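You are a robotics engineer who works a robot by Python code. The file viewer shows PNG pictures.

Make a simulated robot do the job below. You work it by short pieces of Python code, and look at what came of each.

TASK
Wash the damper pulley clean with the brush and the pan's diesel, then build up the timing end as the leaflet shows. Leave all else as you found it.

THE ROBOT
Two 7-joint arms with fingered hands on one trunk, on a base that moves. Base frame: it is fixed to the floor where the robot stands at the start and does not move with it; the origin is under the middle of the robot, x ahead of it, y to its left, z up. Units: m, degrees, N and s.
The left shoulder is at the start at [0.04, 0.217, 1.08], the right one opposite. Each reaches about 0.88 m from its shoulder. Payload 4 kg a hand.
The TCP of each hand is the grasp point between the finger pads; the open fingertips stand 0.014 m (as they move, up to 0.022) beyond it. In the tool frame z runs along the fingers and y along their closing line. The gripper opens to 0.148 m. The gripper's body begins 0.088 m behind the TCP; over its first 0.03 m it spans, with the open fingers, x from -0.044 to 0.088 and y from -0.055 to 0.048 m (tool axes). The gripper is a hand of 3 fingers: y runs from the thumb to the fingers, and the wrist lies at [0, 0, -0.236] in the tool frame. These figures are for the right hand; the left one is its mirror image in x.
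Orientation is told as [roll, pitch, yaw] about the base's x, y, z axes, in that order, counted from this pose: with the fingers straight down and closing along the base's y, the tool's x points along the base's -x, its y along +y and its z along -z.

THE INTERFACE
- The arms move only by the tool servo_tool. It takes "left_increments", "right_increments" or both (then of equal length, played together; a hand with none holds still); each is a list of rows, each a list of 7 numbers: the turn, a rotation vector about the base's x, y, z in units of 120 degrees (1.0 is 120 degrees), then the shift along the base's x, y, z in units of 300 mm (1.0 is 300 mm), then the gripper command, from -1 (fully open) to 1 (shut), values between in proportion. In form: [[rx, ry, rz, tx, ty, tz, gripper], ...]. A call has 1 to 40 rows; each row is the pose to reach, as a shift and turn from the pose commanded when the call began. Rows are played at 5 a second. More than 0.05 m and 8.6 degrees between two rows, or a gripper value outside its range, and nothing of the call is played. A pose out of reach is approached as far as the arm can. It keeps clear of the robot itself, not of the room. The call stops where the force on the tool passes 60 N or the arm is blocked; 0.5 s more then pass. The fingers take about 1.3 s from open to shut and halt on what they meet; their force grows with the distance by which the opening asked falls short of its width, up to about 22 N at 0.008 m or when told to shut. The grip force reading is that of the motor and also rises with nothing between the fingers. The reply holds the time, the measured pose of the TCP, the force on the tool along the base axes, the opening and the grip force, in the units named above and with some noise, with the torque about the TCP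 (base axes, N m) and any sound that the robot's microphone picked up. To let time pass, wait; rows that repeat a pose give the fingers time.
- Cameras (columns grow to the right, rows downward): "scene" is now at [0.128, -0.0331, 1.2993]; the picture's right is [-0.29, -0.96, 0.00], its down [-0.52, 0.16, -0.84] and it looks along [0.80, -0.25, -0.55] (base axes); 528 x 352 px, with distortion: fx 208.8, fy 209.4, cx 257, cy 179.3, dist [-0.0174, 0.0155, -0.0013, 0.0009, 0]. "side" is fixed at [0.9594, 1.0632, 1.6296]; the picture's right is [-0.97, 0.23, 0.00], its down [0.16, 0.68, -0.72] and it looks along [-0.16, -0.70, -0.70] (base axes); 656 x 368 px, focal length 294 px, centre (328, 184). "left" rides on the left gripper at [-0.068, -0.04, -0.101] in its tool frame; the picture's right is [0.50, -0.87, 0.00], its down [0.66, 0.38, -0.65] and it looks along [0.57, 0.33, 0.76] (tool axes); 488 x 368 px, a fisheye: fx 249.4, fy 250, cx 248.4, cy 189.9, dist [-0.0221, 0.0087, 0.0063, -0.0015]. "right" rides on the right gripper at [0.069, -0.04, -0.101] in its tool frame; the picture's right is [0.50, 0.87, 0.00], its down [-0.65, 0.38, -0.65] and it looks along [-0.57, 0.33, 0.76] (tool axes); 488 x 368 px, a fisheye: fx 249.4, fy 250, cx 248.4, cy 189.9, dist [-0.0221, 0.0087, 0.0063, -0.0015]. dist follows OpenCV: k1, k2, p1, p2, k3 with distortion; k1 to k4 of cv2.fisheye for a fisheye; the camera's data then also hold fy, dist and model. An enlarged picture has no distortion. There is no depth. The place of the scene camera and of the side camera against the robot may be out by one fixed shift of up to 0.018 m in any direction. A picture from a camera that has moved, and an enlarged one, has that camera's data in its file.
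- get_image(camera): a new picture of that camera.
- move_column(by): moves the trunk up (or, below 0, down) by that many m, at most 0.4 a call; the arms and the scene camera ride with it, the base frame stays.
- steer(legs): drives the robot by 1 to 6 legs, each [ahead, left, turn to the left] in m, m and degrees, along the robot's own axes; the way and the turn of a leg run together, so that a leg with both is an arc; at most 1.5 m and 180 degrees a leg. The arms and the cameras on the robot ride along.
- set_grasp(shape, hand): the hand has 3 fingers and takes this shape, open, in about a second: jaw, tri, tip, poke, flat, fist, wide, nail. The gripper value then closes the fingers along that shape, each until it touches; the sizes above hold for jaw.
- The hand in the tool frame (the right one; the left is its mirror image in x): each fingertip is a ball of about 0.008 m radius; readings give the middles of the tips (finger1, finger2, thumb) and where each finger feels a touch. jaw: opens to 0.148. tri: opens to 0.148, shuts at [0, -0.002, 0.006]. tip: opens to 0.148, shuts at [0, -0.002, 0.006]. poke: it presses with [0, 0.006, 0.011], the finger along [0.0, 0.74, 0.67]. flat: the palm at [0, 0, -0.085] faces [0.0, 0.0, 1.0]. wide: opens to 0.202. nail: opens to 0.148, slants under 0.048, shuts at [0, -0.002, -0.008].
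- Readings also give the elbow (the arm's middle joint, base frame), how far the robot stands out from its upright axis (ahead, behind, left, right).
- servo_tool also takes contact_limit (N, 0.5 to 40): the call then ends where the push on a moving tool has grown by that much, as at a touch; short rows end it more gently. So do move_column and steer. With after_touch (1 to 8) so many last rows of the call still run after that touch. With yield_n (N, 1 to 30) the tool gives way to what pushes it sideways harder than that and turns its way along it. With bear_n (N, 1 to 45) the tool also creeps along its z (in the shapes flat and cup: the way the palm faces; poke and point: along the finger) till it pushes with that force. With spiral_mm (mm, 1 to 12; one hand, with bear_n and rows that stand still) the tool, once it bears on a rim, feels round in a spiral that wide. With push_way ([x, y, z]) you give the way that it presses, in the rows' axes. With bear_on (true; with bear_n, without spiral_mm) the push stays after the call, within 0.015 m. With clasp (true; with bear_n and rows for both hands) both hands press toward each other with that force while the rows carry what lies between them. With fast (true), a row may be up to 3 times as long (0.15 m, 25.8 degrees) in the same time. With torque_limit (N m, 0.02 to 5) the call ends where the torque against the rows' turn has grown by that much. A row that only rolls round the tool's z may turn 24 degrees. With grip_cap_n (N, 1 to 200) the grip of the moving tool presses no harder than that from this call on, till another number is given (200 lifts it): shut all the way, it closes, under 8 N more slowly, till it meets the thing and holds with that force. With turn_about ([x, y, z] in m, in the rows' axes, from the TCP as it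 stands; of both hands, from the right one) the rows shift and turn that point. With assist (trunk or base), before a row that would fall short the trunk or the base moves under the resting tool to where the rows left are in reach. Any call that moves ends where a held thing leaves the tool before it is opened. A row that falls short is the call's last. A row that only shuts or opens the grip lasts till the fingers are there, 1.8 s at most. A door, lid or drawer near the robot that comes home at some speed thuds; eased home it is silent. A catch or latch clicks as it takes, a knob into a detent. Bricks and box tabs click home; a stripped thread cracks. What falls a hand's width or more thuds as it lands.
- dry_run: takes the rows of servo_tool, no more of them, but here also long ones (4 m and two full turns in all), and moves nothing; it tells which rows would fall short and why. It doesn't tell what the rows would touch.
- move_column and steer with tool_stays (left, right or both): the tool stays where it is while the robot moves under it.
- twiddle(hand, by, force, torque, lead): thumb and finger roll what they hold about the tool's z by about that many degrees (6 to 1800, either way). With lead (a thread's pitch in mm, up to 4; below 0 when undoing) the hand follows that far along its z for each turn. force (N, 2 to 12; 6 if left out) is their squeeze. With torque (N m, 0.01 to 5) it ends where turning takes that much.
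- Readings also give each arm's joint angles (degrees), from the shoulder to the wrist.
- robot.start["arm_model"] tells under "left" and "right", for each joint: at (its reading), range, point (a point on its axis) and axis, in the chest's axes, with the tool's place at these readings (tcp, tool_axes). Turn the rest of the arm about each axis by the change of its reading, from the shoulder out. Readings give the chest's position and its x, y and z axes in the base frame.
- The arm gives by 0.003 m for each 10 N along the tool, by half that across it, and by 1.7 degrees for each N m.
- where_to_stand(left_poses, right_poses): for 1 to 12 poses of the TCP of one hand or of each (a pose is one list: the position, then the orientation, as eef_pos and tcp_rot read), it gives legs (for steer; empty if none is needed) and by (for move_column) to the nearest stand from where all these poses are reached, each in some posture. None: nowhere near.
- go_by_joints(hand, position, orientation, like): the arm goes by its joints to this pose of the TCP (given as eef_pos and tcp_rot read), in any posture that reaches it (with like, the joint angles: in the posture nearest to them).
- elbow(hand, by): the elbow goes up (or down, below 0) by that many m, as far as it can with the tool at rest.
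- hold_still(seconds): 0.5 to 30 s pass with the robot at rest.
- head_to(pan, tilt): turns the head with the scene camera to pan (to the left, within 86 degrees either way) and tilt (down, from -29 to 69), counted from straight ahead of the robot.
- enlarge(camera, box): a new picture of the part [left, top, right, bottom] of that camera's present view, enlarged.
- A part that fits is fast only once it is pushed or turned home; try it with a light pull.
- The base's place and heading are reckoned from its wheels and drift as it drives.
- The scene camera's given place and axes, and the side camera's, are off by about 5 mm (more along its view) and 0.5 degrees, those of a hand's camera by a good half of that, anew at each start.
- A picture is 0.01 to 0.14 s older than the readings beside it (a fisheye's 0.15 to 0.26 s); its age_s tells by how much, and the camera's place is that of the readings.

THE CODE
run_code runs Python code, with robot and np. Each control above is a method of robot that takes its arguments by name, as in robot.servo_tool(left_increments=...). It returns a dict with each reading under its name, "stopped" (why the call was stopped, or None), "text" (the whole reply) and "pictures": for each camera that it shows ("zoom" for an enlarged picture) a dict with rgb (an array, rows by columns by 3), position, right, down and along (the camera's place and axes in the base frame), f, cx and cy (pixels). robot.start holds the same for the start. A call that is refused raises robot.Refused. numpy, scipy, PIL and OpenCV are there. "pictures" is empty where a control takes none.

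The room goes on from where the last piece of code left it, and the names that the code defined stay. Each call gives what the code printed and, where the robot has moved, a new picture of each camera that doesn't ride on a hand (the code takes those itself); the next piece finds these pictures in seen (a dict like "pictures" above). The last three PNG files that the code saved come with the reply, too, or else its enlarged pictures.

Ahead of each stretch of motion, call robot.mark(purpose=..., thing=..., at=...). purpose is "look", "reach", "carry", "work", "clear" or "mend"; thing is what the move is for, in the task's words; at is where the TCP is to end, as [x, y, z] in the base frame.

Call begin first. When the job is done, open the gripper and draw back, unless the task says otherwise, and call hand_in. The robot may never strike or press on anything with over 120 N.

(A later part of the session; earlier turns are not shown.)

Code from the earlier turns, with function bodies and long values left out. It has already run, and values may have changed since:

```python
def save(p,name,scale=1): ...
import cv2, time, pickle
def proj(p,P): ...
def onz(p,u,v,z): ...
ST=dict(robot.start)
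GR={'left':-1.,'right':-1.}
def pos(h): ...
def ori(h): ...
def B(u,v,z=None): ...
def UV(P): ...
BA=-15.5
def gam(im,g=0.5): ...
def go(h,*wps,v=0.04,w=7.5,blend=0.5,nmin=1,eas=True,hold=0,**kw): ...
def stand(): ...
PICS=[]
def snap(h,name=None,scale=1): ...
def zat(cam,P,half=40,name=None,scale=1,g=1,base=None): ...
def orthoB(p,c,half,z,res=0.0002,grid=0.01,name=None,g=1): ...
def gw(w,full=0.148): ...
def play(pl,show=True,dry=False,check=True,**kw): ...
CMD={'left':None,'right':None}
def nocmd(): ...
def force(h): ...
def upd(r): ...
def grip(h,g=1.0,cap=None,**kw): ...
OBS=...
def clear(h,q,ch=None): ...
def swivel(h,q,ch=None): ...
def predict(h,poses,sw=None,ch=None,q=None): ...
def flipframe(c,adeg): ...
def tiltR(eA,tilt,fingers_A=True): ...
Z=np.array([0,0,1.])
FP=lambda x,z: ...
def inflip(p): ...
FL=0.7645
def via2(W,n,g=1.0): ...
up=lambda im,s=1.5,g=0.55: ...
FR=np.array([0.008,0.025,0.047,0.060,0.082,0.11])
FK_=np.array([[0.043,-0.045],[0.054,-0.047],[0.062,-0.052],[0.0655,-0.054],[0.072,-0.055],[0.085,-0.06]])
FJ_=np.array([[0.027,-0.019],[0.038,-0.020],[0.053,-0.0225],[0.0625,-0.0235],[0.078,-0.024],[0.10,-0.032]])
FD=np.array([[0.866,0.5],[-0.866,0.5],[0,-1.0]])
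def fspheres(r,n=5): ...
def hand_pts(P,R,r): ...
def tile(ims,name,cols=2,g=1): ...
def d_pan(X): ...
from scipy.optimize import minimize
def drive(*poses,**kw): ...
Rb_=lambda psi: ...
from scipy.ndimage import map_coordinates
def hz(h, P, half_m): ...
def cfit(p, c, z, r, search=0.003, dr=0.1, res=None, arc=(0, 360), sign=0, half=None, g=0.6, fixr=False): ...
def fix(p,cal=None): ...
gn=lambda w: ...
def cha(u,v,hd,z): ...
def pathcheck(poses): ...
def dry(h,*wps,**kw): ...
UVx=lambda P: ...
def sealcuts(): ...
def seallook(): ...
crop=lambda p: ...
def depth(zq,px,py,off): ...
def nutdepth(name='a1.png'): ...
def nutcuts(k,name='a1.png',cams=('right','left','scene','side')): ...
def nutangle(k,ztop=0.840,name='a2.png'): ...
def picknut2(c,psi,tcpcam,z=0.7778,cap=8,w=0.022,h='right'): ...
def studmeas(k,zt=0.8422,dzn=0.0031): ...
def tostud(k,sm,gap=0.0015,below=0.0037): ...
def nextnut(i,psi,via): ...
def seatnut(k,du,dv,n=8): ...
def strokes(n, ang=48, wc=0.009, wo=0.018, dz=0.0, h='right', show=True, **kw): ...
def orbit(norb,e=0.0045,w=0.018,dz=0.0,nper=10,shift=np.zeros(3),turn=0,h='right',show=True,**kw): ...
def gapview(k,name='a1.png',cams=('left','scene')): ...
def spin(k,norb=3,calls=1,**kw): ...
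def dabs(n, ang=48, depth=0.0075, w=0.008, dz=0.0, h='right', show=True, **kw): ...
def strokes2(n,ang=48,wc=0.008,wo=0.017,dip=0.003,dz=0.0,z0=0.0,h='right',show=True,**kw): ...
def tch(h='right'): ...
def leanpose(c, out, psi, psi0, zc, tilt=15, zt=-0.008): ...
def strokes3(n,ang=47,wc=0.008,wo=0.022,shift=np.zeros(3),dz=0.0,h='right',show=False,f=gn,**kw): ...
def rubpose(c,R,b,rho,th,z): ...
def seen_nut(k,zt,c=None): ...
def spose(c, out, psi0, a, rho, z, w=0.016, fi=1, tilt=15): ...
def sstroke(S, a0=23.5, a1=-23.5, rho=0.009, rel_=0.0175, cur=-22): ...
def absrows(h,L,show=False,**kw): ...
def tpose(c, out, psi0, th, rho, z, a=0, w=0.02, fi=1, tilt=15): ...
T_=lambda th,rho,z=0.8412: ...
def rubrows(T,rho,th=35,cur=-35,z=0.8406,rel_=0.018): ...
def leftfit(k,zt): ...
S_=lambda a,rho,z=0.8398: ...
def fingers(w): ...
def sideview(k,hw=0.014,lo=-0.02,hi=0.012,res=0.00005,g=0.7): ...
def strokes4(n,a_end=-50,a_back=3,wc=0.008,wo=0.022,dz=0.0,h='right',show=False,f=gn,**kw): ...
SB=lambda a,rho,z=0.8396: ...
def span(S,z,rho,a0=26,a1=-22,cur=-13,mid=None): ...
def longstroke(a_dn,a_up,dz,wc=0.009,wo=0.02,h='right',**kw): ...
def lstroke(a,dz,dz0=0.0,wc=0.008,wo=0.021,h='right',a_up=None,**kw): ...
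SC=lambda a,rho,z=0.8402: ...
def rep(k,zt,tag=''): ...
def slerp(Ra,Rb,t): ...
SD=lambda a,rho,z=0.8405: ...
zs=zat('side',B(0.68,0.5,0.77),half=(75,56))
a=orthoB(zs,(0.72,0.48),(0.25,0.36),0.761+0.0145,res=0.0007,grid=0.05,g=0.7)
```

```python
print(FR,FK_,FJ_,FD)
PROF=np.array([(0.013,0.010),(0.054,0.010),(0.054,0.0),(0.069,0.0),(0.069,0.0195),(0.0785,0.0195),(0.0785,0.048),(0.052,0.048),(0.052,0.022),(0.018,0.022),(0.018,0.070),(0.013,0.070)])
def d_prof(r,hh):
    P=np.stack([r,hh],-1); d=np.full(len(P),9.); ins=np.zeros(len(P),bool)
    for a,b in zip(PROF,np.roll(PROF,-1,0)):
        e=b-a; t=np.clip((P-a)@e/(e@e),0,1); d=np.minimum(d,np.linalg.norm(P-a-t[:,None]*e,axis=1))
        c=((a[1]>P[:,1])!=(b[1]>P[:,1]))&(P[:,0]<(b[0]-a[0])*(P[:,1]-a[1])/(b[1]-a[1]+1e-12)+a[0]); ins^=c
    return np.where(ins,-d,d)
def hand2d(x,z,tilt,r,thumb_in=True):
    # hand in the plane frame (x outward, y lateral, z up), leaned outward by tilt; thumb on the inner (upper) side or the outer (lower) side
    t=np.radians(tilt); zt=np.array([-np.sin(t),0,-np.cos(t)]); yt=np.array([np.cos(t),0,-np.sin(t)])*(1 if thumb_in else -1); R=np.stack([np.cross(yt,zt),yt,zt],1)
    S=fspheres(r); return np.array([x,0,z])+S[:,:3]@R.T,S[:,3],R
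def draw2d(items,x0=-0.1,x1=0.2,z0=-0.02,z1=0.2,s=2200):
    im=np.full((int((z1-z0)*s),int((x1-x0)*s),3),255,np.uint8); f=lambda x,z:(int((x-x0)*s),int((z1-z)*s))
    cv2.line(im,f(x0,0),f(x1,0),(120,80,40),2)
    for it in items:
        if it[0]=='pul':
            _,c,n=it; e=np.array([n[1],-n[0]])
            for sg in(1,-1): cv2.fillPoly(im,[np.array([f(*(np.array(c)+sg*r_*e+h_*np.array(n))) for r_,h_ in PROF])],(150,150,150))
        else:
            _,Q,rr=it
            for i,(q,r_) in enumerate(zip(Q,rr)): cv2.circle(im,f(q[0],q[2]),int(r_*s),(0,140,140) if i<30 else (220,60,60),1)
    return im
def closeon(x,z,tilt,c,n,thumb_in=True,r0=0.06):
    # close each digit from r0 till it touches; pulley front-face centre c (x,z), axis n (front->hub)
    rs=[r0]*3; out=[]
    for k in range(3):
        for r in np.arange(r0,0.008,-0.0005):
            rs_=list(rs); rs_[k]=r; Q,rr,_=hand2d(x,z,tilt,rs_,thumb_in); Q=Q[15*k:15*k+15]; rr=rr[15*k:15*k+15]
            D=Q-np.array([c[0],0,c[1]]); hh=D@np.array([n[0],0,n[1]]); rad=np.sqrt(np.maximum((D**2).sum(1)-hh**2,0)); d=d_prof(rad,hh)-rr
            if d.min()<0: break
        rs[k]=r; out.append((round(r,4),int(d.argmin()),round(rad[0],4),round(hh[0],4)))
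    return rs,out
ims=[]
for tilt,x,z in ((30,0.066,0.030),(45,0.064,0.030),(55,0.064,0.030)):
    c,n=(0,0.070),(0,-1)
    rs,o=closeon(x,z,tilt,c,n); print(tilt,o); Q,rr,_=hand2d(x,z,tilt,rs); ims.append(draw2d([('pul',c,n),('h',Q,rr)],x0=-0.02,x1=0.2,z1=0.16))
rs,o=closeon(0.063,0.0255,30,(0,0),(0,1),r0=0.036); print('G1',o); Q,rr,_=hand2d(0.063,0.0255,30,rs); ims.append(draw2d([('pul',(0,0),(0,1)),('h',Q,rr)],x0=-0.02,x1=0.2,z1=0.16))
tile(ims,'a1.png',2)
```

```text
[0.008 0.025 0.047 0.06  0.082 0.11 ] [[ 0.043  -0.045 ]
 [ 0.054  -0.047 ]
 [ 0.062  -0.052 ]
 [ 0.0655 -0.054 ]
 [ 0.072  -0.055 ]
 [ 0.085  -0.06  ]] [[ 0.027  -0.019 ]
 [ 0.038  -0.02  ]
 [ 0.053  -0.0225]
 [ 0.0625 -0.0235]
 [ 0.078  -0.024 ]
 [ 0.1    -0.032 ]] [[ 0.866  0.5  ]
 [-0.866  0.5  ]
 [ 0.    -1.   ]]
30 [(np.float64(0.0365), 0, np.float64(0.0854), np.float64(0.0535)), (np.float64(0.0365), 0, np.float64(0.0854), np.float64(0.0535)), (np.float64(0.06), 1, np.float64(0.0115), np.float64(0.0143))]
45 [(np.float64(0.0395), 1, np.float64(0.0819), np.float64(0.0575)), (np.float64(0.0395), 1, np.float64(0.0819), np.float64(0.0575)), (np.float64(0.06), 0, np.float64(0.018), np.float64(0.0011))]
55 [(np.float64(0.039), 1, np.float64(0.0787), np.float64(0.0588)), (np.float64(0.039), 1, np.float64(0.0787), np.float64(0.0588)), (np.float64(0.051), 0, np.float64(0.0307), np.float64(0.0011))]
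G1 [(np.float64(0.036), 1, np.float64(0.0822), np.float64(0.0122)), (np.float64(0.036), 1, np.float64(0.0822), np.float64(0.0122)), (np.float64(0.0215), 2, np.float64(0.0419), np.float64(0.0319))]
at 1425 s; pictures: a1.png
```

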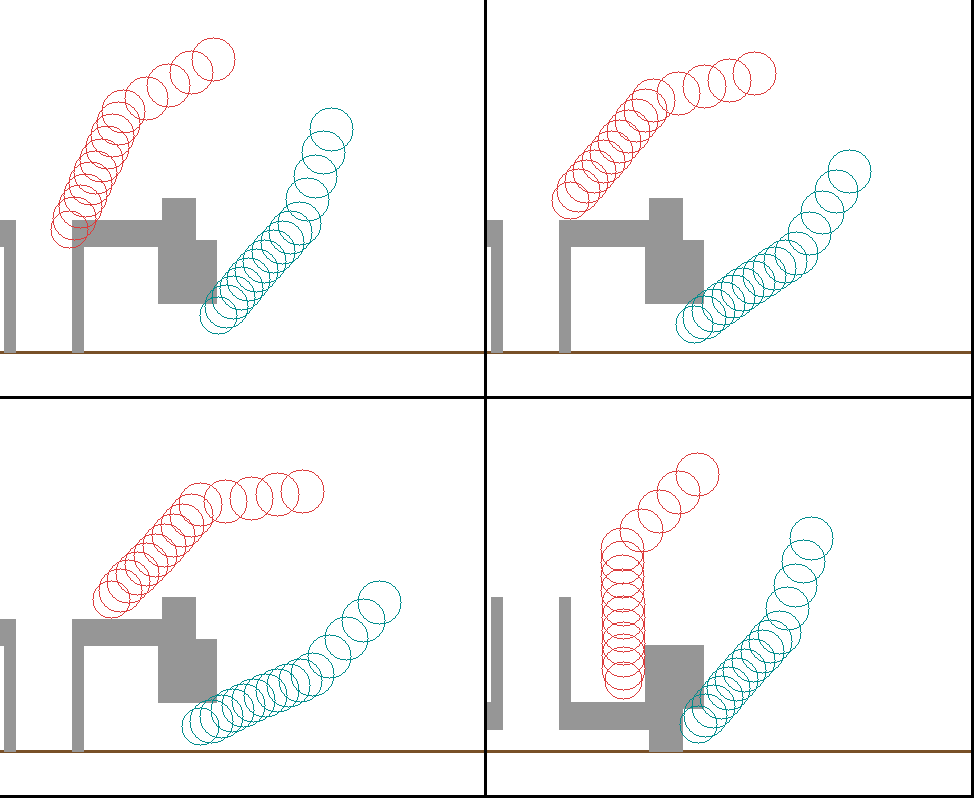

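```python
h='right'
PANST=(0.228,-0.048,33)
def relpose(Pb,st_from,st_to):
    # bench point that rides along from one stand to the other
    a=np.radians(st_to[2]-st_from[2]); d=np.array(Pb[:2])-st_from[:2]; Rm=np.array([[np.cos(a),-np.sin(a)],[np.sin(a),np.cos(a)]])
    return np.r_[Rm@d+st_to[:2],Pb[2]]
cur=np.array([0.2061,0.5748,4.3])
tgt=relpose((0.83,-0.05,1.21),np.array(PANST),cur); print(tgt)
wr=[(B(0.58,0.40,0.95),Rb_(95),gn(0.05)),(B(0.61,0.36,1.12),Rb_(100),gn(0.05)),(B(0.65,0.32,1.21),Rb_(101),gn(0.05)),(B(*tgt),Rb_(101),gn(0.05))]
q=predict(h,[w_[:2] for w_ in wr]); dry(h,*wr)
ch=cha(*PANST,1.244); O,eA=flipframe((0.927,0.03),-135); eL=np.cross(Z,eA)
for sw in (0,20,35):
    print(sw); q2=predict(h,[(B(0.83,-0.05,1.21),Rb_(130)),(B(0.85,-0.04,1.0),Rb_(133)),(FP(0.07,0.86),tiltR(eA,28)),(FP(0.063,0.79),tiltR(eA,30)),(FP(0.10,0.90),tiltR(eA,-10)),(FP(0.12,1.1),tiltR(eA,-15)),(FP(0.14,1.31),tiltR(eA,-15))],sw=sw,ch=ch,q=q)
pathcheck([(0.2,0.25,12),PANST])
```

```text
[0.7332 0.284  1.21  ]
[0.58 0.4  0.95] q [  69.   49.  -77.  132. -142.  119.   40.] err 0.000 sw -9 el [0.53 0.13 1.16] (np.float64(0.085), 'elbow-pole')
[0.61 0.36 1.12] q [  98.   54.  -78.  124. -121.  129.   20.] err 0.000 sw -9 el [0.52 0.11 1.29] (np.float64(0.102), 'cam-pattern')
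[0.65 0.32 1.21] q [ 113.   54.  -84.  107. -123.  141.   -4.] err 0.000 sw -9 el [0.5  0.11 1.34] (np.float64(0.139), 'cam-pattern')
[0.7332 0.284  1.21  ] q [ 110.   49.  -85.   85. -135.  144.  -25.] err 0.000 sw -9 el [0.53 0.13 1.34] (np.float64(0.105), 'hand-pattern')
15 every row is in reach
0
[ 0.83 -0.05  1.21] q [ 118.   48.  -98.   85. -121.  132.  -18.] err 0.000 sw -0 el [ 0.71 -0.29  1.37] (np.float64(0.105), 'cam-wall')
[ 0.85 -0.04  1.  ] q [  88.   51.  -89.   90. -126.  109.   -6.] err 0.000 sw 0 el [ 0.73 -0.29  1.24] (np.float64(0.084), 'cam-wall')
[ 0.8775 -0.0195  0.86  ] q [  58.   58.  -77.   99. -142.   64.   18.] err 0.000 sw 0 el [ 0.7  -0.35  1.13] (np.float64(0.052), 'elbow-leafL')
[ 0.8825 -0.0145  0.79  ] q [  49.   53.  -75.   90. -146.   53.   21.] err 0.000 sw 0 el [ 0.69 -0.33  1.09] (np.float64(0.032), 'elbow-leafL')
[ 0.8563 -0.0407  0.9   ] q [  76.   43.  -87.   73. -131.  111.  -17.] err 0.000 sw 0 el [ 0.74 -0.24  1.18] (np.float64(0.064), 'cam-wall')
[ 0.8421 -0.0549  1.1   ] q [ 100.   44.  -92.   75. -135.  143.  -36.] err 0.000 sw -0 el [ 0.74 -0.25  1.29] (np.float64(0.072), 'cam-wall')
[ 0.828 -0.069  1.31 ] q [ 133.   31. -126.   55. -128.  164.  -70.] err 0.001 sw 24 el [ 0.68 -0.21  1.46] (np.float64(0.087), 'cam-wall')
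20
[ 0.83 -0.05  1.21] q [ 134.   44. -126.   85.  -96.  111.  -12.] err 0.000 sw 20 el [ 0.69 -0.29  1.43] (np.float64(0.105), 'cam-wall')
[ 0.85 -0.04  1.  ] q [ 107.   48. -120.   90. -104.   88.    2.] err 0.000 sw 20 el [ 0.73 -0.28  1.31] (np.float64(0.084), 'cam-wall')
[ 0.8775 -0.0195  0.86  ] q [  82.   57. -113.   99. -135.   47.   36.] err 0.000 sw 20 el [ 0.72 -0.33  1.2 ] (np.float64(0.088), 'wrist-strip')
[ 0.8825 -0.0145  0.79  ] q [  69.   53. -107.   90. -142.   40.   41.] err 0.000 sw 20 el [ 0.72 -0.31  1.15] (np.float64(0.051), 'hand-bench')
[ 0.8563 -0.0407  0.9   ] q [  90.   41. -113.   73. -107.   93.  -10.] err 0.000 sw 20 el [ 0.74 -0.23  1.23] (np.float64(0.064), 'cam-wall')
[ 0.8421 -0.0549  1.1   ] q [ 114.   41. -119.   75. -106.  120.  -25.] err 0.000 sw 20 el [ 0.73 -0.24  1.35] (np.float64(0.072), 'cam-wall')
[ 0.828 -0.069  1.31 ] q [ 133.   31. -126.   54. -128.  164.  -70.] err 0.000 sw 25 el [ 0.68 -0.21  1.46] (np.float64(0.086), 'cam-wall')
35
[ 0.83 -0.05  1.21] q [ 142.   38. -143.   85.  -80.   98.  -12.] err 0.000 sw 35 el [ 0.66 -0.27  1.47] (np.float64(0.105), 'cam-wall')
[ 0.85 -0.04  1.  ] q [ 117.   43. -139.   90.  -88.   73.    3.] err 0.000 sw 35 el [ 0.72 -0.26  1.35] (np.float64(0.084), 'cam-wall')
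[ 0.8775 -0.0195  0.86  ] q [  96.   51. -135.   99. -134.   35.   52.] err 0.000 sw 35 el [ 0.73 -0.3   1.25] (np.float64(0.088), 'wrist-strip')
[ 0.8825 -0.0145  0.79  ] q [  82.   48. -129.   90. -145.   30.   60.] err 0.000 sw 35 el [ 0.73 -0.28  1.19] (np.float64(0.051), 'hand-bench')
[ 0.8563 -0.0407  0.9   ] q [  98.   37. -131.   73.  -91.   80.   -8.] err 0.000 sw 35 el [ 0.74 -0.21  1.27] (np.float64(0.064), 'cam-wall')
[ 0.8421 -0.0549  1.1   ] q [ 122.   36. -136.   75.  -89.  108.  -23.] err 0.000 sw 35 el [ 0.71 -0.22  1.39] (np.float64(0.072), 'cam-wall')
[ 0.828 -0.069  1.31 ] q [ 137.   28. -137.   54. -110.  152.  -63.] err 0.000 sw 35 el [ 0.67 -0.2   1.47] (np.float64(0.086), 'cam-wall')
[ 0.2   0.25 12.  ] gap bench 0.062 side 0.551 legs 0.046 umin 0.20
[ 0.228 -0.048 33.   ] gap bench 0.028 side 0.215 legs 0.053 umin 0.20
at 1425 s; pictures: scene, side
```

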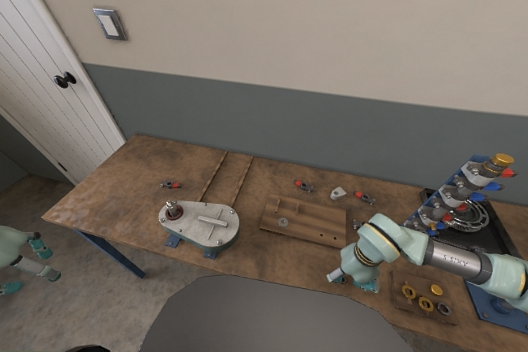

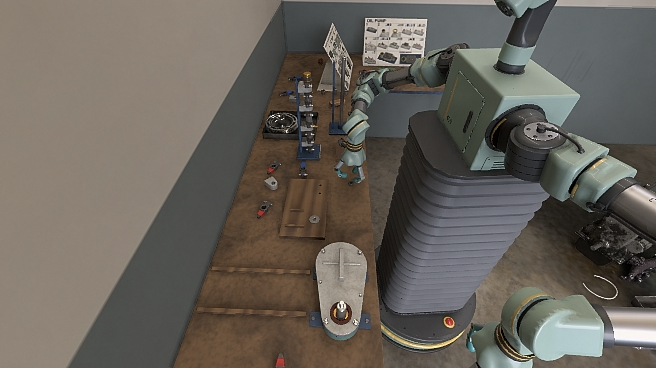

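```python
PANST=(0.216,-0.05,31)
robot.mark(purpose='reach',thing='rim of the damper pulley',at=list(FP(0.063,0.79)))
r=upd(robot.move_column(by=0.08)); nocmd(); stand()
x,y,hd=ST['robot x, y, heading']; cur=np.r_[UV([x,y])[:2],hd-BA]
tgt=relpose((0.83,-0.05,1.215),np.array(PANST),cur); print(tgt)
wr=[(B(0.585,0.395,1.0),Rb_(97),gn(0.06)),(B(0.61,0.36,1.13),Rb_(102),gn(0.09)),(B(0.65,0.32,1.215),Rb_(105),gn(0.11)),(B(*tgt),Rb_(106),gn(0.12))]
go(h,*wr,v=0.04); print(ST['right_joint angles'],clear(h,ST['right_joint angles']))
r=drive((0.2,0.25,12),PANST)
r=upd(robot.head_to(pan=-27,tilt=45))
p=snap('right'); save(gam(p['rgb'],0.7),'a1.png',1.5)
```

```text
stand uv [0.2061 0.5747] hd 4.3 chest z 1.3235
[0.7546 0.2988 1.215 ]
t=1430.1 stop=None
 right uvz=[0.7545 0.2979 1.2167] rot=[-0.1, -0.3, 90.4] F=[0.1, 0.2, 0.4] T=[0.01, 0.04, 0.03] w=0.1224 gf=0.1 el=[0.54 0.13 1.38]
[101.9, 48.8, -84.9, 88.2, -129.8, 130.8, -18.6] (np.float64(0.117), 'hand-pattern')
t=1434.8 stop=None
 left uvz=[0.1079 0.5102 1.0294] rot=[0.2, 0.0, 130.9] F=[-0.2, 0.5, -0.4] T=[-0.04, -0.04, -0.01] w=0.0579 gf=0.0 el=[-0.14  0.4   1.36]
 right uvz=[ 0.8299 -0.0487  1.2171] rot=[-0.1, -0.2, 116.6] F=[-0.2, 0.6, 0.0] T=[0.01, 0.0, 0.02] w=0.1224 gf=0.1 el=[ 0.71 -0.3   1.38]
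stand uv [ 0.2164 -0.0375] hd 30.7 chest z 1.3247
at 1436 s; pictures: scene, side, a1.png
```

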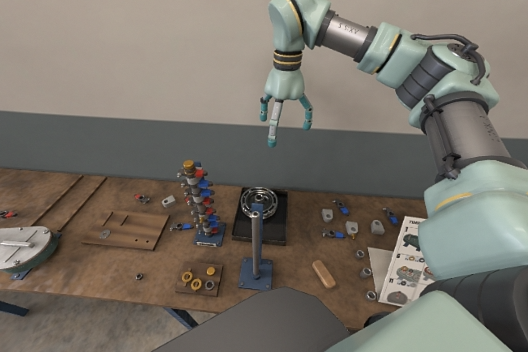

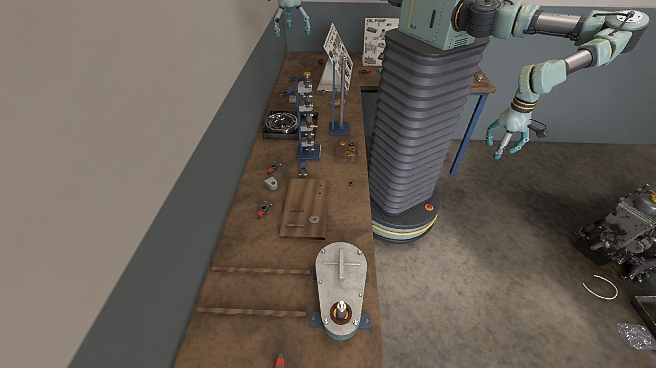

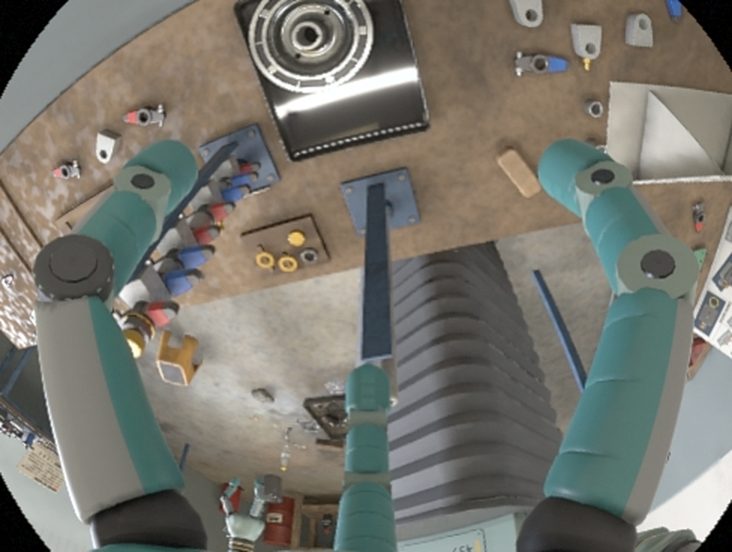

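```python
z=fix(hz('right',B(0.90,0.02,0.81),0.13))
c1,r1,ov1=cfit(z,(0.927,0.03),0.8125,0.0785,search=0.02,fixr=True); print(c1,r1)
c2,r2,ov2=cfit(z,c1,0.8345,0.018,search=0.004,fixr=True); print(c2)
a=orthoB(z,(0.88,0.01),0.15,0.797,res=0.0004,grid=0.02,g=0.6)
zs=zat('scene',B(0.9,0.02,0.81),half=(40,30))
tile([ov1,ov2],'a1.png',2); tile([a,orthoB(zs,(0.88,0.01),0.15,0.797+0.0145,res=0.0004,grid=0.02,g=0.6)],'a2.png',2)
p=fix(snap('right')); PICS.pop(); print('pole base',UV(onz(p,380/1.5,207/1.5,0.775)), 'strip top',UV(onz(p,376/1.5,357/1.5,1.135)))
```

```text
[0.9076 0.0091] 0.0785
[0.9073 0.0086]
pole base [0.613  0.0071 0.775 ] strip top [ 0.6851 -0.0082  1.135 ]
at 1436 s; pictures: a1.png, a2.png
```

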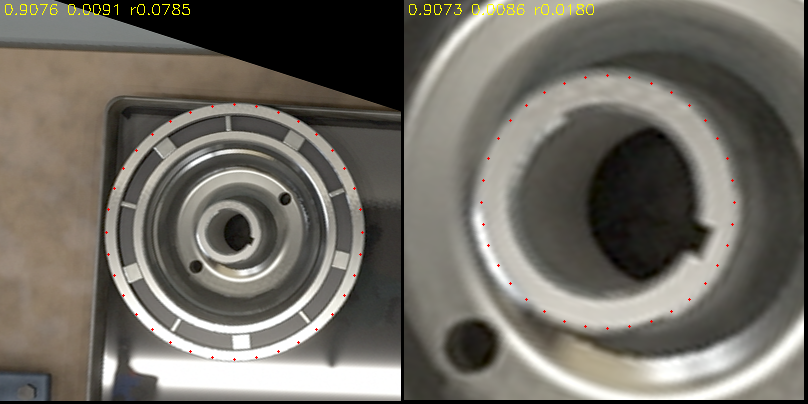

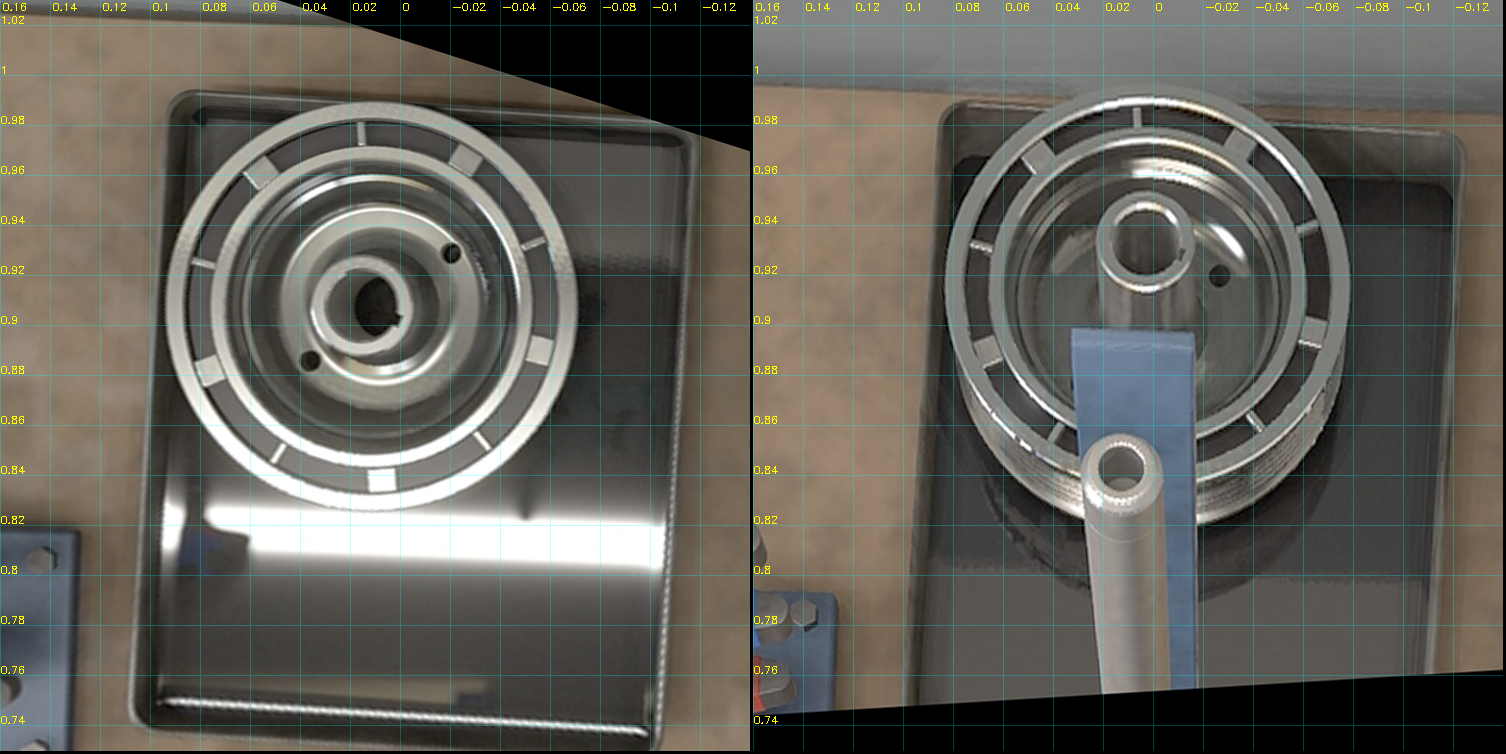

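```python
PANC=np.array([0.860,-0.005]); PANA=-3.5; KEY0=249.
for k in OBS:
    a_,b_,r_=OBS[k]
    if not globals().get('_obs_shifted'): OBS[k]=(a_+B(-0.012,-0.012,0),b_+B(-0.012,-0.012,0),r_)
_obs_shifted=True
for ad in (-145,-140,-135,-130):
    O_,e_=flipframe(c1,ad); R_=tiltR(e_,30)
    print(ad,[round(float((d_pan(hand_pts(O_+x*e_+z_*Z,R_,0.036)[0])-hand_pts(O_+x*e_+z_*Z,R_,0.036)[1]).min()),4) for x,z_ in((0.072,0.82),(0.072,0.802),(0.068,0.795),(0.063,0.790))])
O,eA=flipframe(c1,-138); eL=np.cross(Z,eA); R30=tiltR(eA,30)
r=upd(robot.set_grasp(shape='wide',hand=h)); GR[h]=-1
gp=gw(0.054,0.202)
wr=[(B(0.845,-0.045,1.03),tiltR(eA,10),gp),(FP(0.080,0.90),tiltR(eA,25),gp),(FP(0.073,0.845),R30,gp)]
q=predict(h,[w_[:2] for w_ in wr]+[(FP(0.063,0.79),R30)]); dry(h,*wr)
```

```text
-145 [0.0287, 0.0165, 0.0134, 0.0122]
-140 [0.0255, 0.0132, 0.0103, 0.0092]
-135 [0.0228, 0.0104, 0.0075, 0.0066]
-130 [0.0207, 0.0086, 0.0056, 0.0048]
[ 0.845 -0.045  1.03 ] q [  73.   54.  -76.   96. -135.   99.   -0.] err 0.000 sw -6 el [ 0.7  -0.33  1.26] (np.float64(0.103), 'cam-wall')
[ 0.8481 -0.0444  0.9   ] q [  46.   54.  -66.   97. -148.   69.   14.] err 0.000 sw -6 el [ 0.66 -0.36  1.17] (np.float64(0.078), 'wrist-strip')
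[ 0.8533 -0.0398  0.845 ] q [  38.   51.  -64.   91. -153.   56.   18.] err 0.000 sw -6 el [ 0.64 -0.35  1.14] (np.float64(0.068), 'elbow-leafL')
[ 0.8607 -0.0331  0.79  ] q [  37.   45.  -66.   79. -151.   48.   17.] err 0.000 sw -6 el [ 0.63 -0.32  1.11] (np.float64(0.051), 'hand-bench')
11 every row is in reach
at 1437 s; pictures: scene, side
```

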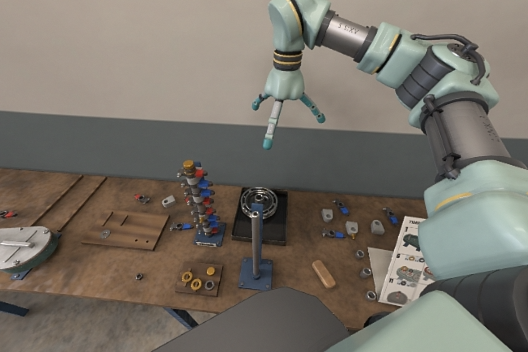

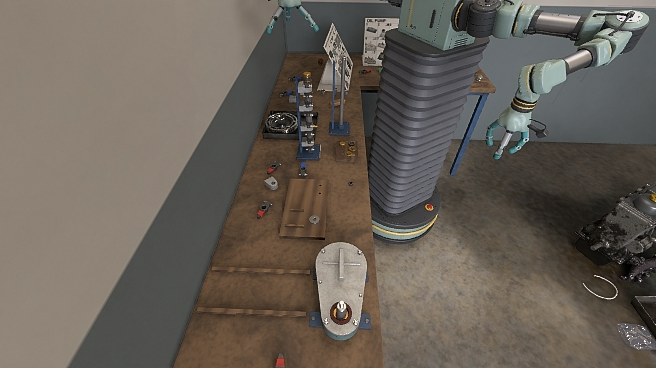

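```python
go(h,*wr[:2],v=0.04,hold=1); print(swivel(h,ST['right_joint angles']),clear(h,ST['right_joint angles']))
q=predict(h,[wr[2][:2],(FP(0.063,0.79),R30)])
```

```text
t=1439.9 stop=None
 right uvz=[ 0.847  -0.0439  0.8985] rot=[-24.7, 0.1, 116.6] F=[0.2, 0.4, 1.1] T=[-0.02, 0.02, -0.03] w=0.0562 gf=0.6 el=[ 0.66 -0.36  1.18]
-3.126228634997783 (np.float64(0.076), 'wrist-strip')
[ 0.8533 -0.0398  0.845 ] q [  41.   52.  -69.   91. -152.   54.   22.] err 0.000 sw -3 el [ 0.65 -0.35  1.15] (np.float64(0.072), 'elbow-leafL')
[ 0.8607 -0.0331  0.79  ] q [  39.   46.  -70.   79. -150.   46.   21.] err 0.000 sw -3 el [ 0.64 -0.32  1.12] (np.float64(0.051), 'hand-bench')
at 1440 s; pictures: scene, side
```

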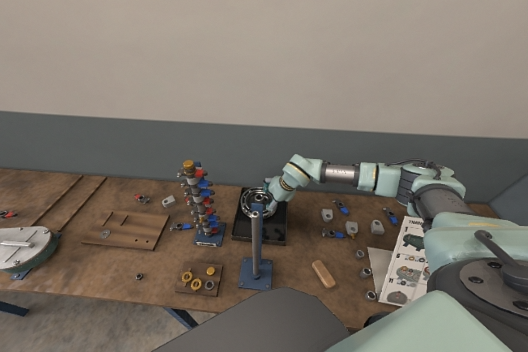

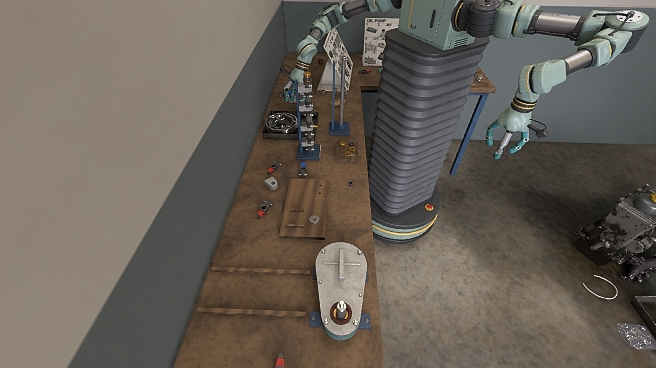

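```python
go(h,wr[2],v=0.02,hold=3); print(clear(h,ST['right_joint angles']))
p=fix(snap('right'))
ca,_,ov1=cfit(p,c1,0.8125,0.0785,search=0.006,fixr=True); cb,_,ov2=cfit(p,c1,0.8345,0.018,search=0.006,fixr=True); print(ca,cb,UV(p['tcp']),UV(CMD[h][0]))
tile([ov1,ov2],'a1.png',2)
```

```text
t=1441.5 stop=None
 right uvz=[ 0.8548 -0.04    0.8451] rot=[-30.0, 0.2, 116.6] F=[0.07, 0.16, -0.16] T=[0.02, -0.01, -0.02] w=0.0542 gf=0.0 el=[ 0.65 -0.35  1.15]
(np.float64(0.072), 'elbow-leafL')
[0.9074 0.0088] [0.9075 0.0081] [ 0.8534 -0.0386  0.8464] [ 0.8533 -0.0398  0.845 ]
at 1442 s; pictures: scene, side, a1.png
```

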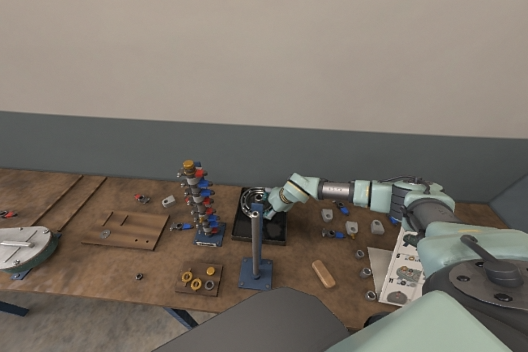

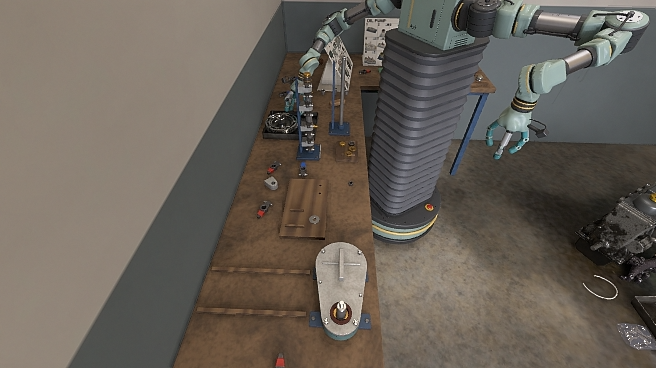

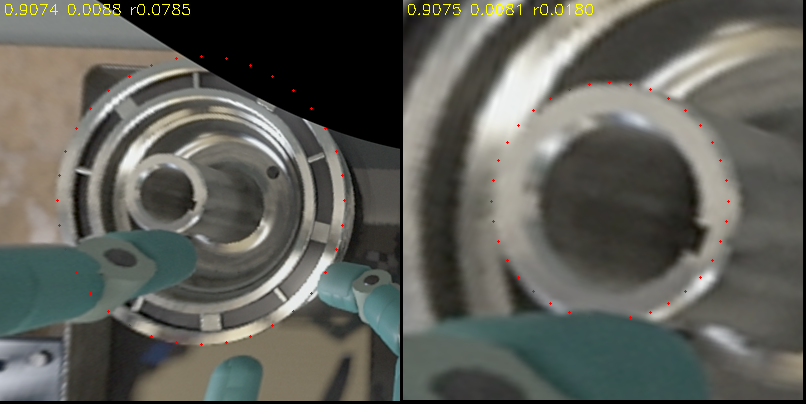

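```python
O,eA=flipframe((0.9075,0.0084),-138); eL=np.cross(Z,eA)
go(h,(FP(0.072,0.812),R30,gp),v=0.012,show=False); tch()
r=go(h,(FP(0.072,0.802),R30,gp),(FP(0.068,0.795),R30,gp),(FP(0.0635,0.7905),R30,gp),v=0.004,blend=0.2,contact_limit=4); tch()
def tips(r=None): print('tips',[inflip(pos('right')+ori('right')@np.array(p_)).round(4) for p_ in ST['right_fingertips']],'\ntouch',[None if p_ is None else inflip(pos('right')+ori('right')@np.array(p_)).round(4) for p_ in (ST.get('right_touch') or [])],'tcp',inflip(pos('right')).round(4),'F',np.round([force('right')@eA,force('right')@eL,force('right')[2]],1),'gf',ST['right_gripper_force'])
tips(); p=snap('right'); save(gam(p['rgb'],0.6),'a1.png',1.5)
```

```text
z 0.8134 w 0.0542 gf 0.1 F [0.3, 1.0, -0.2] T [0.02, -0.02, 0.0] tips [[0.0307, 0.0166, 0.0061], [-0.0303, 0.0172, 0.0056], [0.0004, -0.0352, 0.0071]] touch None
t=1445.2 stop=None
 right uvz=[ 0.8607 -0.034   0.7902] rot=[-30.0, 0.2, 116.8] F=[-1.1, -0.3, -0.6] T=[0.02, -0.02, 0.01] w=0.0548 gf=0.1 el=[ 0.64 -0.33  1.12]
   z 0.7902 w 0.0548 gf 0.1 F [-1.1, -0.3, -0.6] T [0.02, -0.02, 0.01] tips [[0.0305, 0.018, 0.0065], [-0.0311, 0.0184, 0.0052], [0.0004, -0.0352, 0.0071]] touch None
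tips [array([0.0753, 0.0308, 0.7757]), array([ 0.0767, -0.0308,  0.7764]), array([0.0291, 0.0004, 0.8017])] 
touch [] tcp [0.0632 0.0002 0.7902] F [ 1.1 -0.2 -0.6] gf 0.1
at 1445 s; pictures: scene, side, a1.png
```

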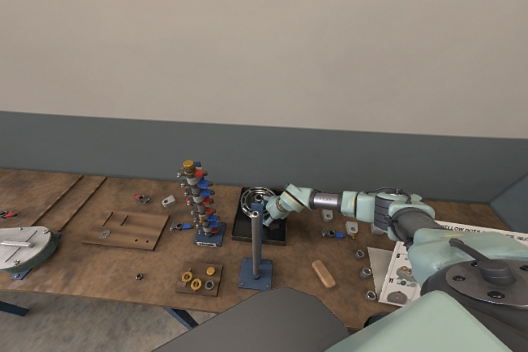

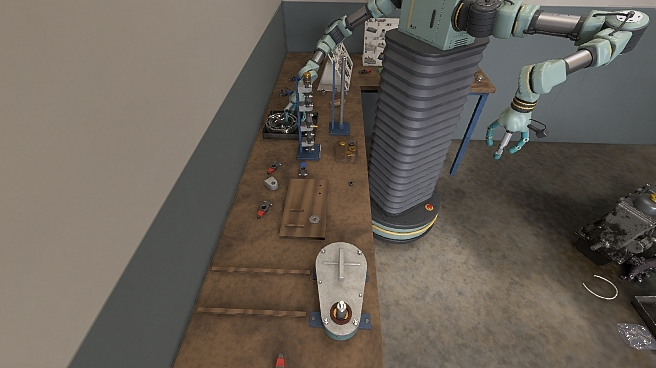

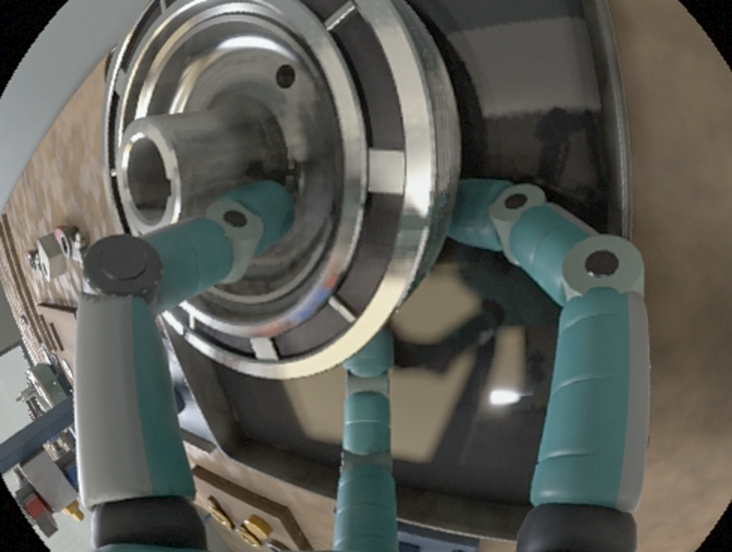

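```python
robot.mark(purpose='carry',thing='damper pulley',at=list(B(0.598,0.56,0.90)))
r=grip(h,1.0,cap=200); tips()
p0_=snap('right')
W=[(0,0,30,0.0,0.0635,0.026,0),(18,0.012,23,0.0,0.0635,0.026,0.002)]
r=play({'right':via2(W,9)}); tips()
p=snap('right'); tile([up(p0_['rgb'],1.4,0.6),up(p['rgb'],1.4,0.6)],'a1.png',2)
```

```text
t=1446.9 stop=None
 right uvz=[ 0.8608 -0.0325  0.7903] rot=[-30.6, 0.3, 116.7] F=[-0.3, 0.01, -0.04] T=[0.36, -0.72, 0.0] w=0.0346 gf=22.5 el=[ 0.63 -0.33  1.12]
   touch=[[0.0222, 0.0147, -0.0002], [-0.0226, 0.0157, -0.0008], [-0.001, -0.0188, 0.0116]]
tips [array([0.0747, 0.0204, 0.7767]), array([ 0.0754, -0.0217,  0.7769]), array([ 0.0451, -0.0016,  0.7967])] 
touch [array([0.0748, 0.0215, 0.7831]), array([ 0.0761, -0.0233,  0.7829]), array([ 0.04  , -0.0019,  0.7899])] tcp [ 0.0621 -0.0008  0.7903] F [ 0.3 -0.1 -0. ] gf 22.5
t=1449.3 stop=None
 right uvz=[ 0.8624 -0.0345  0.8303] rot=[-21.7, 0.1, 116.6] F=[1.6, 0.7, -18.8] T=[-0.4, 0.72, 0.05] w=0.0287 gf=21.8 el=[ 0.66 -0.33  1.15]
   touch=[[0.0144, 0.0138, 0.0072], [-0.0144, 0.0131, 0.006], [0.001, -0.022, -0.0092]]
tips [array([0.0784, 0.0143, 0.8204]), array([ 0.0773, -0.0106,  0.8223]), array([0.0433, 0.0017, 0.8309])] 
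touch [array([0.0724, 0.0161, 0.8185]), array([ 0.0722, -0.0127,  0.8199]), array([0.0452, 0.0026, 0.847 ])] tcp [0.0622 0.0017 0.8303] F [ -1.7   0.1 -18.8] gf 21.8
at 1449 s; pictures: scene, side, a1.png
```

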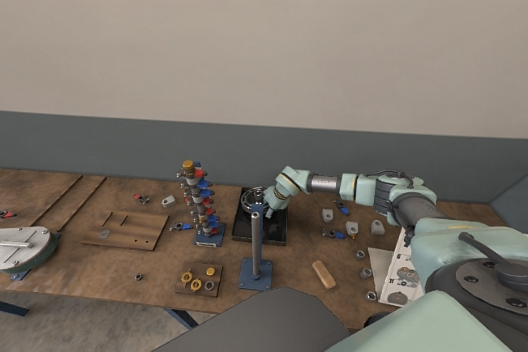

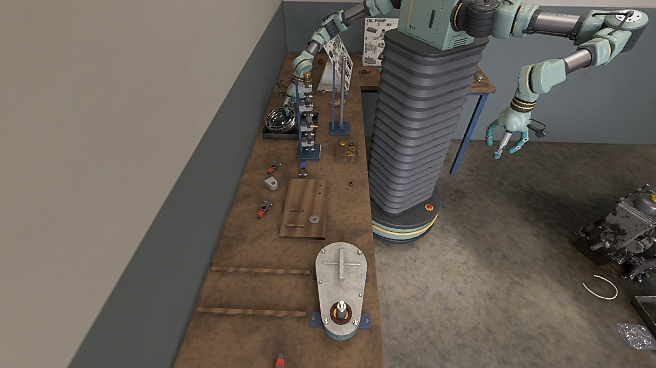

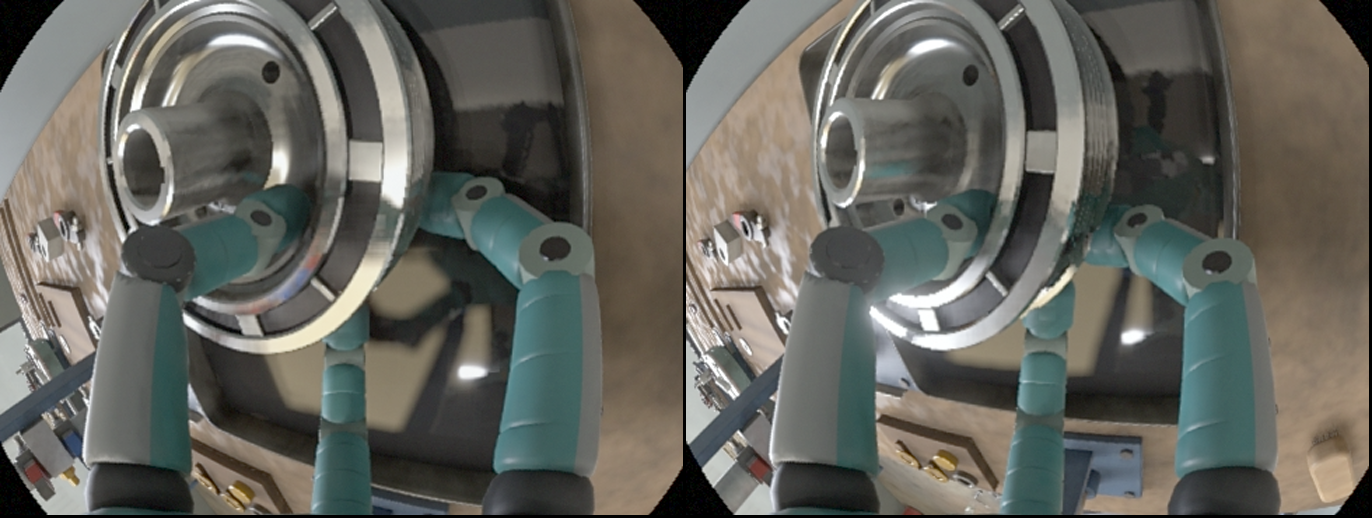

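```python
CB=[(0.0785,0.048),(0.0714,0.048),(0.062,0.048),(0.056,0.048),(0.018,0.070),(0.013,0.070)]
def circ3(c,n,r,hh,N=90):
    a=np.cross(n,[0.1,0.2,1.0]) if abs(n[2])<0.9 else np.cross(n,[1.0,0,0]); a/=np.linalg.norm(a); b=np.cross(n,a); t=np.linspace(0,2*np.pi,N,endpoint=False)
    E=np.cos(t)[:,None]*a+np.sin(t)[:,None]*b; return c+hh*n+r*E,E
def pulfit(p,c0,n0,circs=CB,search=0.006,asr=0.12,sig=1.0,tries=150,g=0.6,seed=0,keep=None):
    # pose of the pulley (front-face centre c, axis n front->hub) from the edges of its circles
    im=gam(p['rgb'],g); rng=np.random.default_rng(seed); n0=np.array(n0,float)/np.linalg.norm(n0)
    a=np.cross(n0,[0.1,0.2,1.0]) if abs(n0[2])<0.9 else np.cross(n0,[1.0,0,0]); a/=np.linalg.norm(a); b=np.cross(n0,a); hm=np.mean([x[1] for x in circs])
    def unp(x):
        n=n0+x[3]*a+x[4]*b; n/=np.linalg.norm(n); return np.array(c0)+hm*n0+x[:3]-hm*n,n
    def mk(sg):
        G=cv2.GaussianBlur(im.astype(np.float32).mean(2),(0,0),sg); return cv2.Sobel(G,cv2.CV_32F,1,0)/8,cv2.Sobel(G,cv2.CV_32F,0,1)/8
    def score(x,gr):
        c,n=unp(x); s=0; k=0
        for r,hh in circs:
            Q,E=circ3(c,n,r,hh,90 if r>0.03 else 40); uv=proj(p,Q); t=np.roll(uv,-1,0)-np.roll(uv,1,0); t/=np.linalg.norm(t,axis=1,keepdims=True)+1e-9
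            gx=map_coordinates(gr[0],[uv[:,1],uv[:,0]],order=1); gy=map_coordinates(gr[1],[uv[:,1],uv[:,0]],order=1)
            v=np.sqrt(np.abs(gx*t[:,1]-gy*t[:,0])+0.5)
            if keep is not None: v=v*keep(Q,E,r,hh)
            s+=v.sum(); k+=len(v)
        return -s/k
    g2,g1=mk(2.0*sig),mk(sig); sc_=np.array([search]*3+[asr]*2)
    X=rng.uniform(-1,1,(tries*6,5))*sc_; X[0]=0; cand=sorted(X,key=lambda x:score(x,g2))[:8]; out=[]
    for x in cand:
        for gr,st in((g2,0.3),(g1,0.1)):
            x=minimize(score,x,args=(gr,),method='Nelder-Mead',options=dict(initial_simplex=np.vstack([x,x+np.diag(sc_*st)]),xatol=5e-5,fatol=2e-3,maxfev=350)).x
        out.append((score(x,g1),x))
    s,x=min(out,key=lambda o:o[0]); c,n=unp(x); S=2 if im.shape[1]<600 else 1; ov=cv2.resize(im,None,fx=S,fy=S,interpolation=cv2.INTER_CUBIC)
    for r,hh in circs:
        for u,v in proj(p,circ3(c,n,r,hh,60 if r>0.03 else 24)[0]):
            if abs(u)<3000 and abs(v)<3000: cv2.circle(ov,(int((u+0.5)*S),int((v+0.5)*S)),1,(255,0,0),-1)
    return c,n,-s,ov
def pstate(c,n,tcp,R):
    th=np.degrees(np.arctan2(-n@eA,n[2])); ct=R.T@(c-tcp); nt=R.T@n
    low=min(circ3(c,n,r,hh)[0][:,2].min() for r,hh in((0.069,0),(0.0785,0.0195),(0.0785,0.048),(0.018,0.07)))
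    d=tcp-c; hh=d@n
    print('theta %.1f side %.3f centre'%(th,n@eL),inflip(c).round(4),'lowest %.4f'%low,'gamma %.1f'%np.degrees(np.arcsin(-nt[2])),'tcp in pulley r %.4f h %.4f'%(np.linalg.norm(d-hh*n),hh)); return ct,nt
f0=fix(p0_); c,n,s,ov0=pulfit(f0,O+Z*FL,Z,search=0.003,asr=0.05); print(s); GP0=pstate(c,n,f0['tcp'],f0['Rt'])
f1=fix(p); c0=f1['tcp']+f1['Rt']@GP0[0]; n0=f1['Rt']@GP0[1]; c,n,s,ov=pulfit(f1,c0,n0,search=0.008,asr=0.15); print(s); GP=pstate(c,n,f1['tcp'],f1['Rt'])
tile([ov0[:600,100:800],ov[:600,100:800]],'a1.png',2)
```

```text
3.7131342786213164
theta -0.9 side 0.017 centre [ 0.0011 -0.0005  0.7624] lowest 0.7608 gamma 60.2 tcp in pulley r 0.0611 h 0.0296
3.4853247810683503
theta 17.0 side 0.034 centre [0.0118 0.0008 0.7836] lowest 0.7633 gamma 51.3 tcp in pulley r 0.0621 h 0.0284
at 1449 s; pictures: a1.png
```

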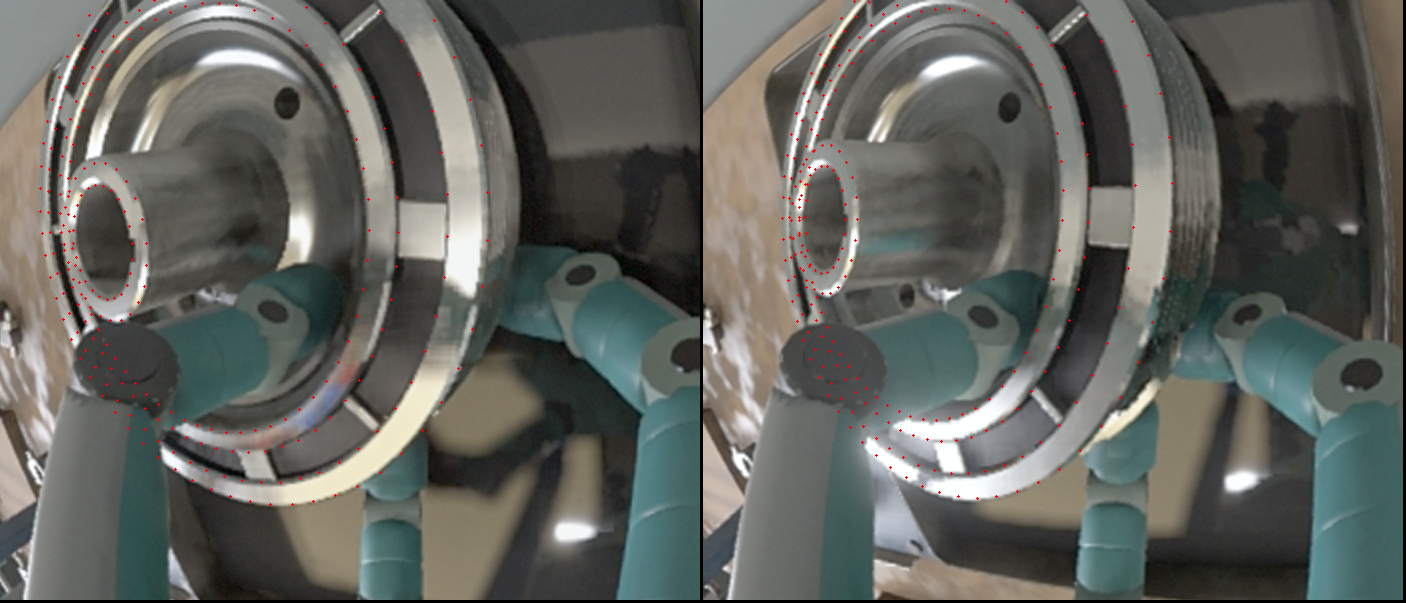

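```python
import inspect
print(PROF, CB, GP)
ps=snap('scene'); pr=snap('right'); pd=snap('side')
z1=zat('scene',B(0.87,-0.0,0.80),60,base=ps)
save(z1,'a.png'); save(pr,'b.png',2); save(pd,'c.png',2)
```

```text
[[0.013  0.01  ]
 [0.054  0.01  ]
 [0.054  0.    ]
 [0.069  0.    ]
 [0.069  0.0195]
 [0.0785 0.0195]
 [0.0785 0.048 ]
 [0.052  0.048 ]
 [0.052  0.022 ]
 [0.018  0.022 ]
 [0.018  0.07  ]
 [0.013  0.07  ]] [(0.0785, 0.048), (0.0714, 0.048), (0.062, 0.048), (0.056, 0.048), (0.018, 0.07), (0.013, 0.07)] (array([-0.0015, -0.0308,  0.0609]), array([ 0.0369, -0.6244, -0.7803]))
at 1449 s; pictures: a.png, b.png, c.png
```

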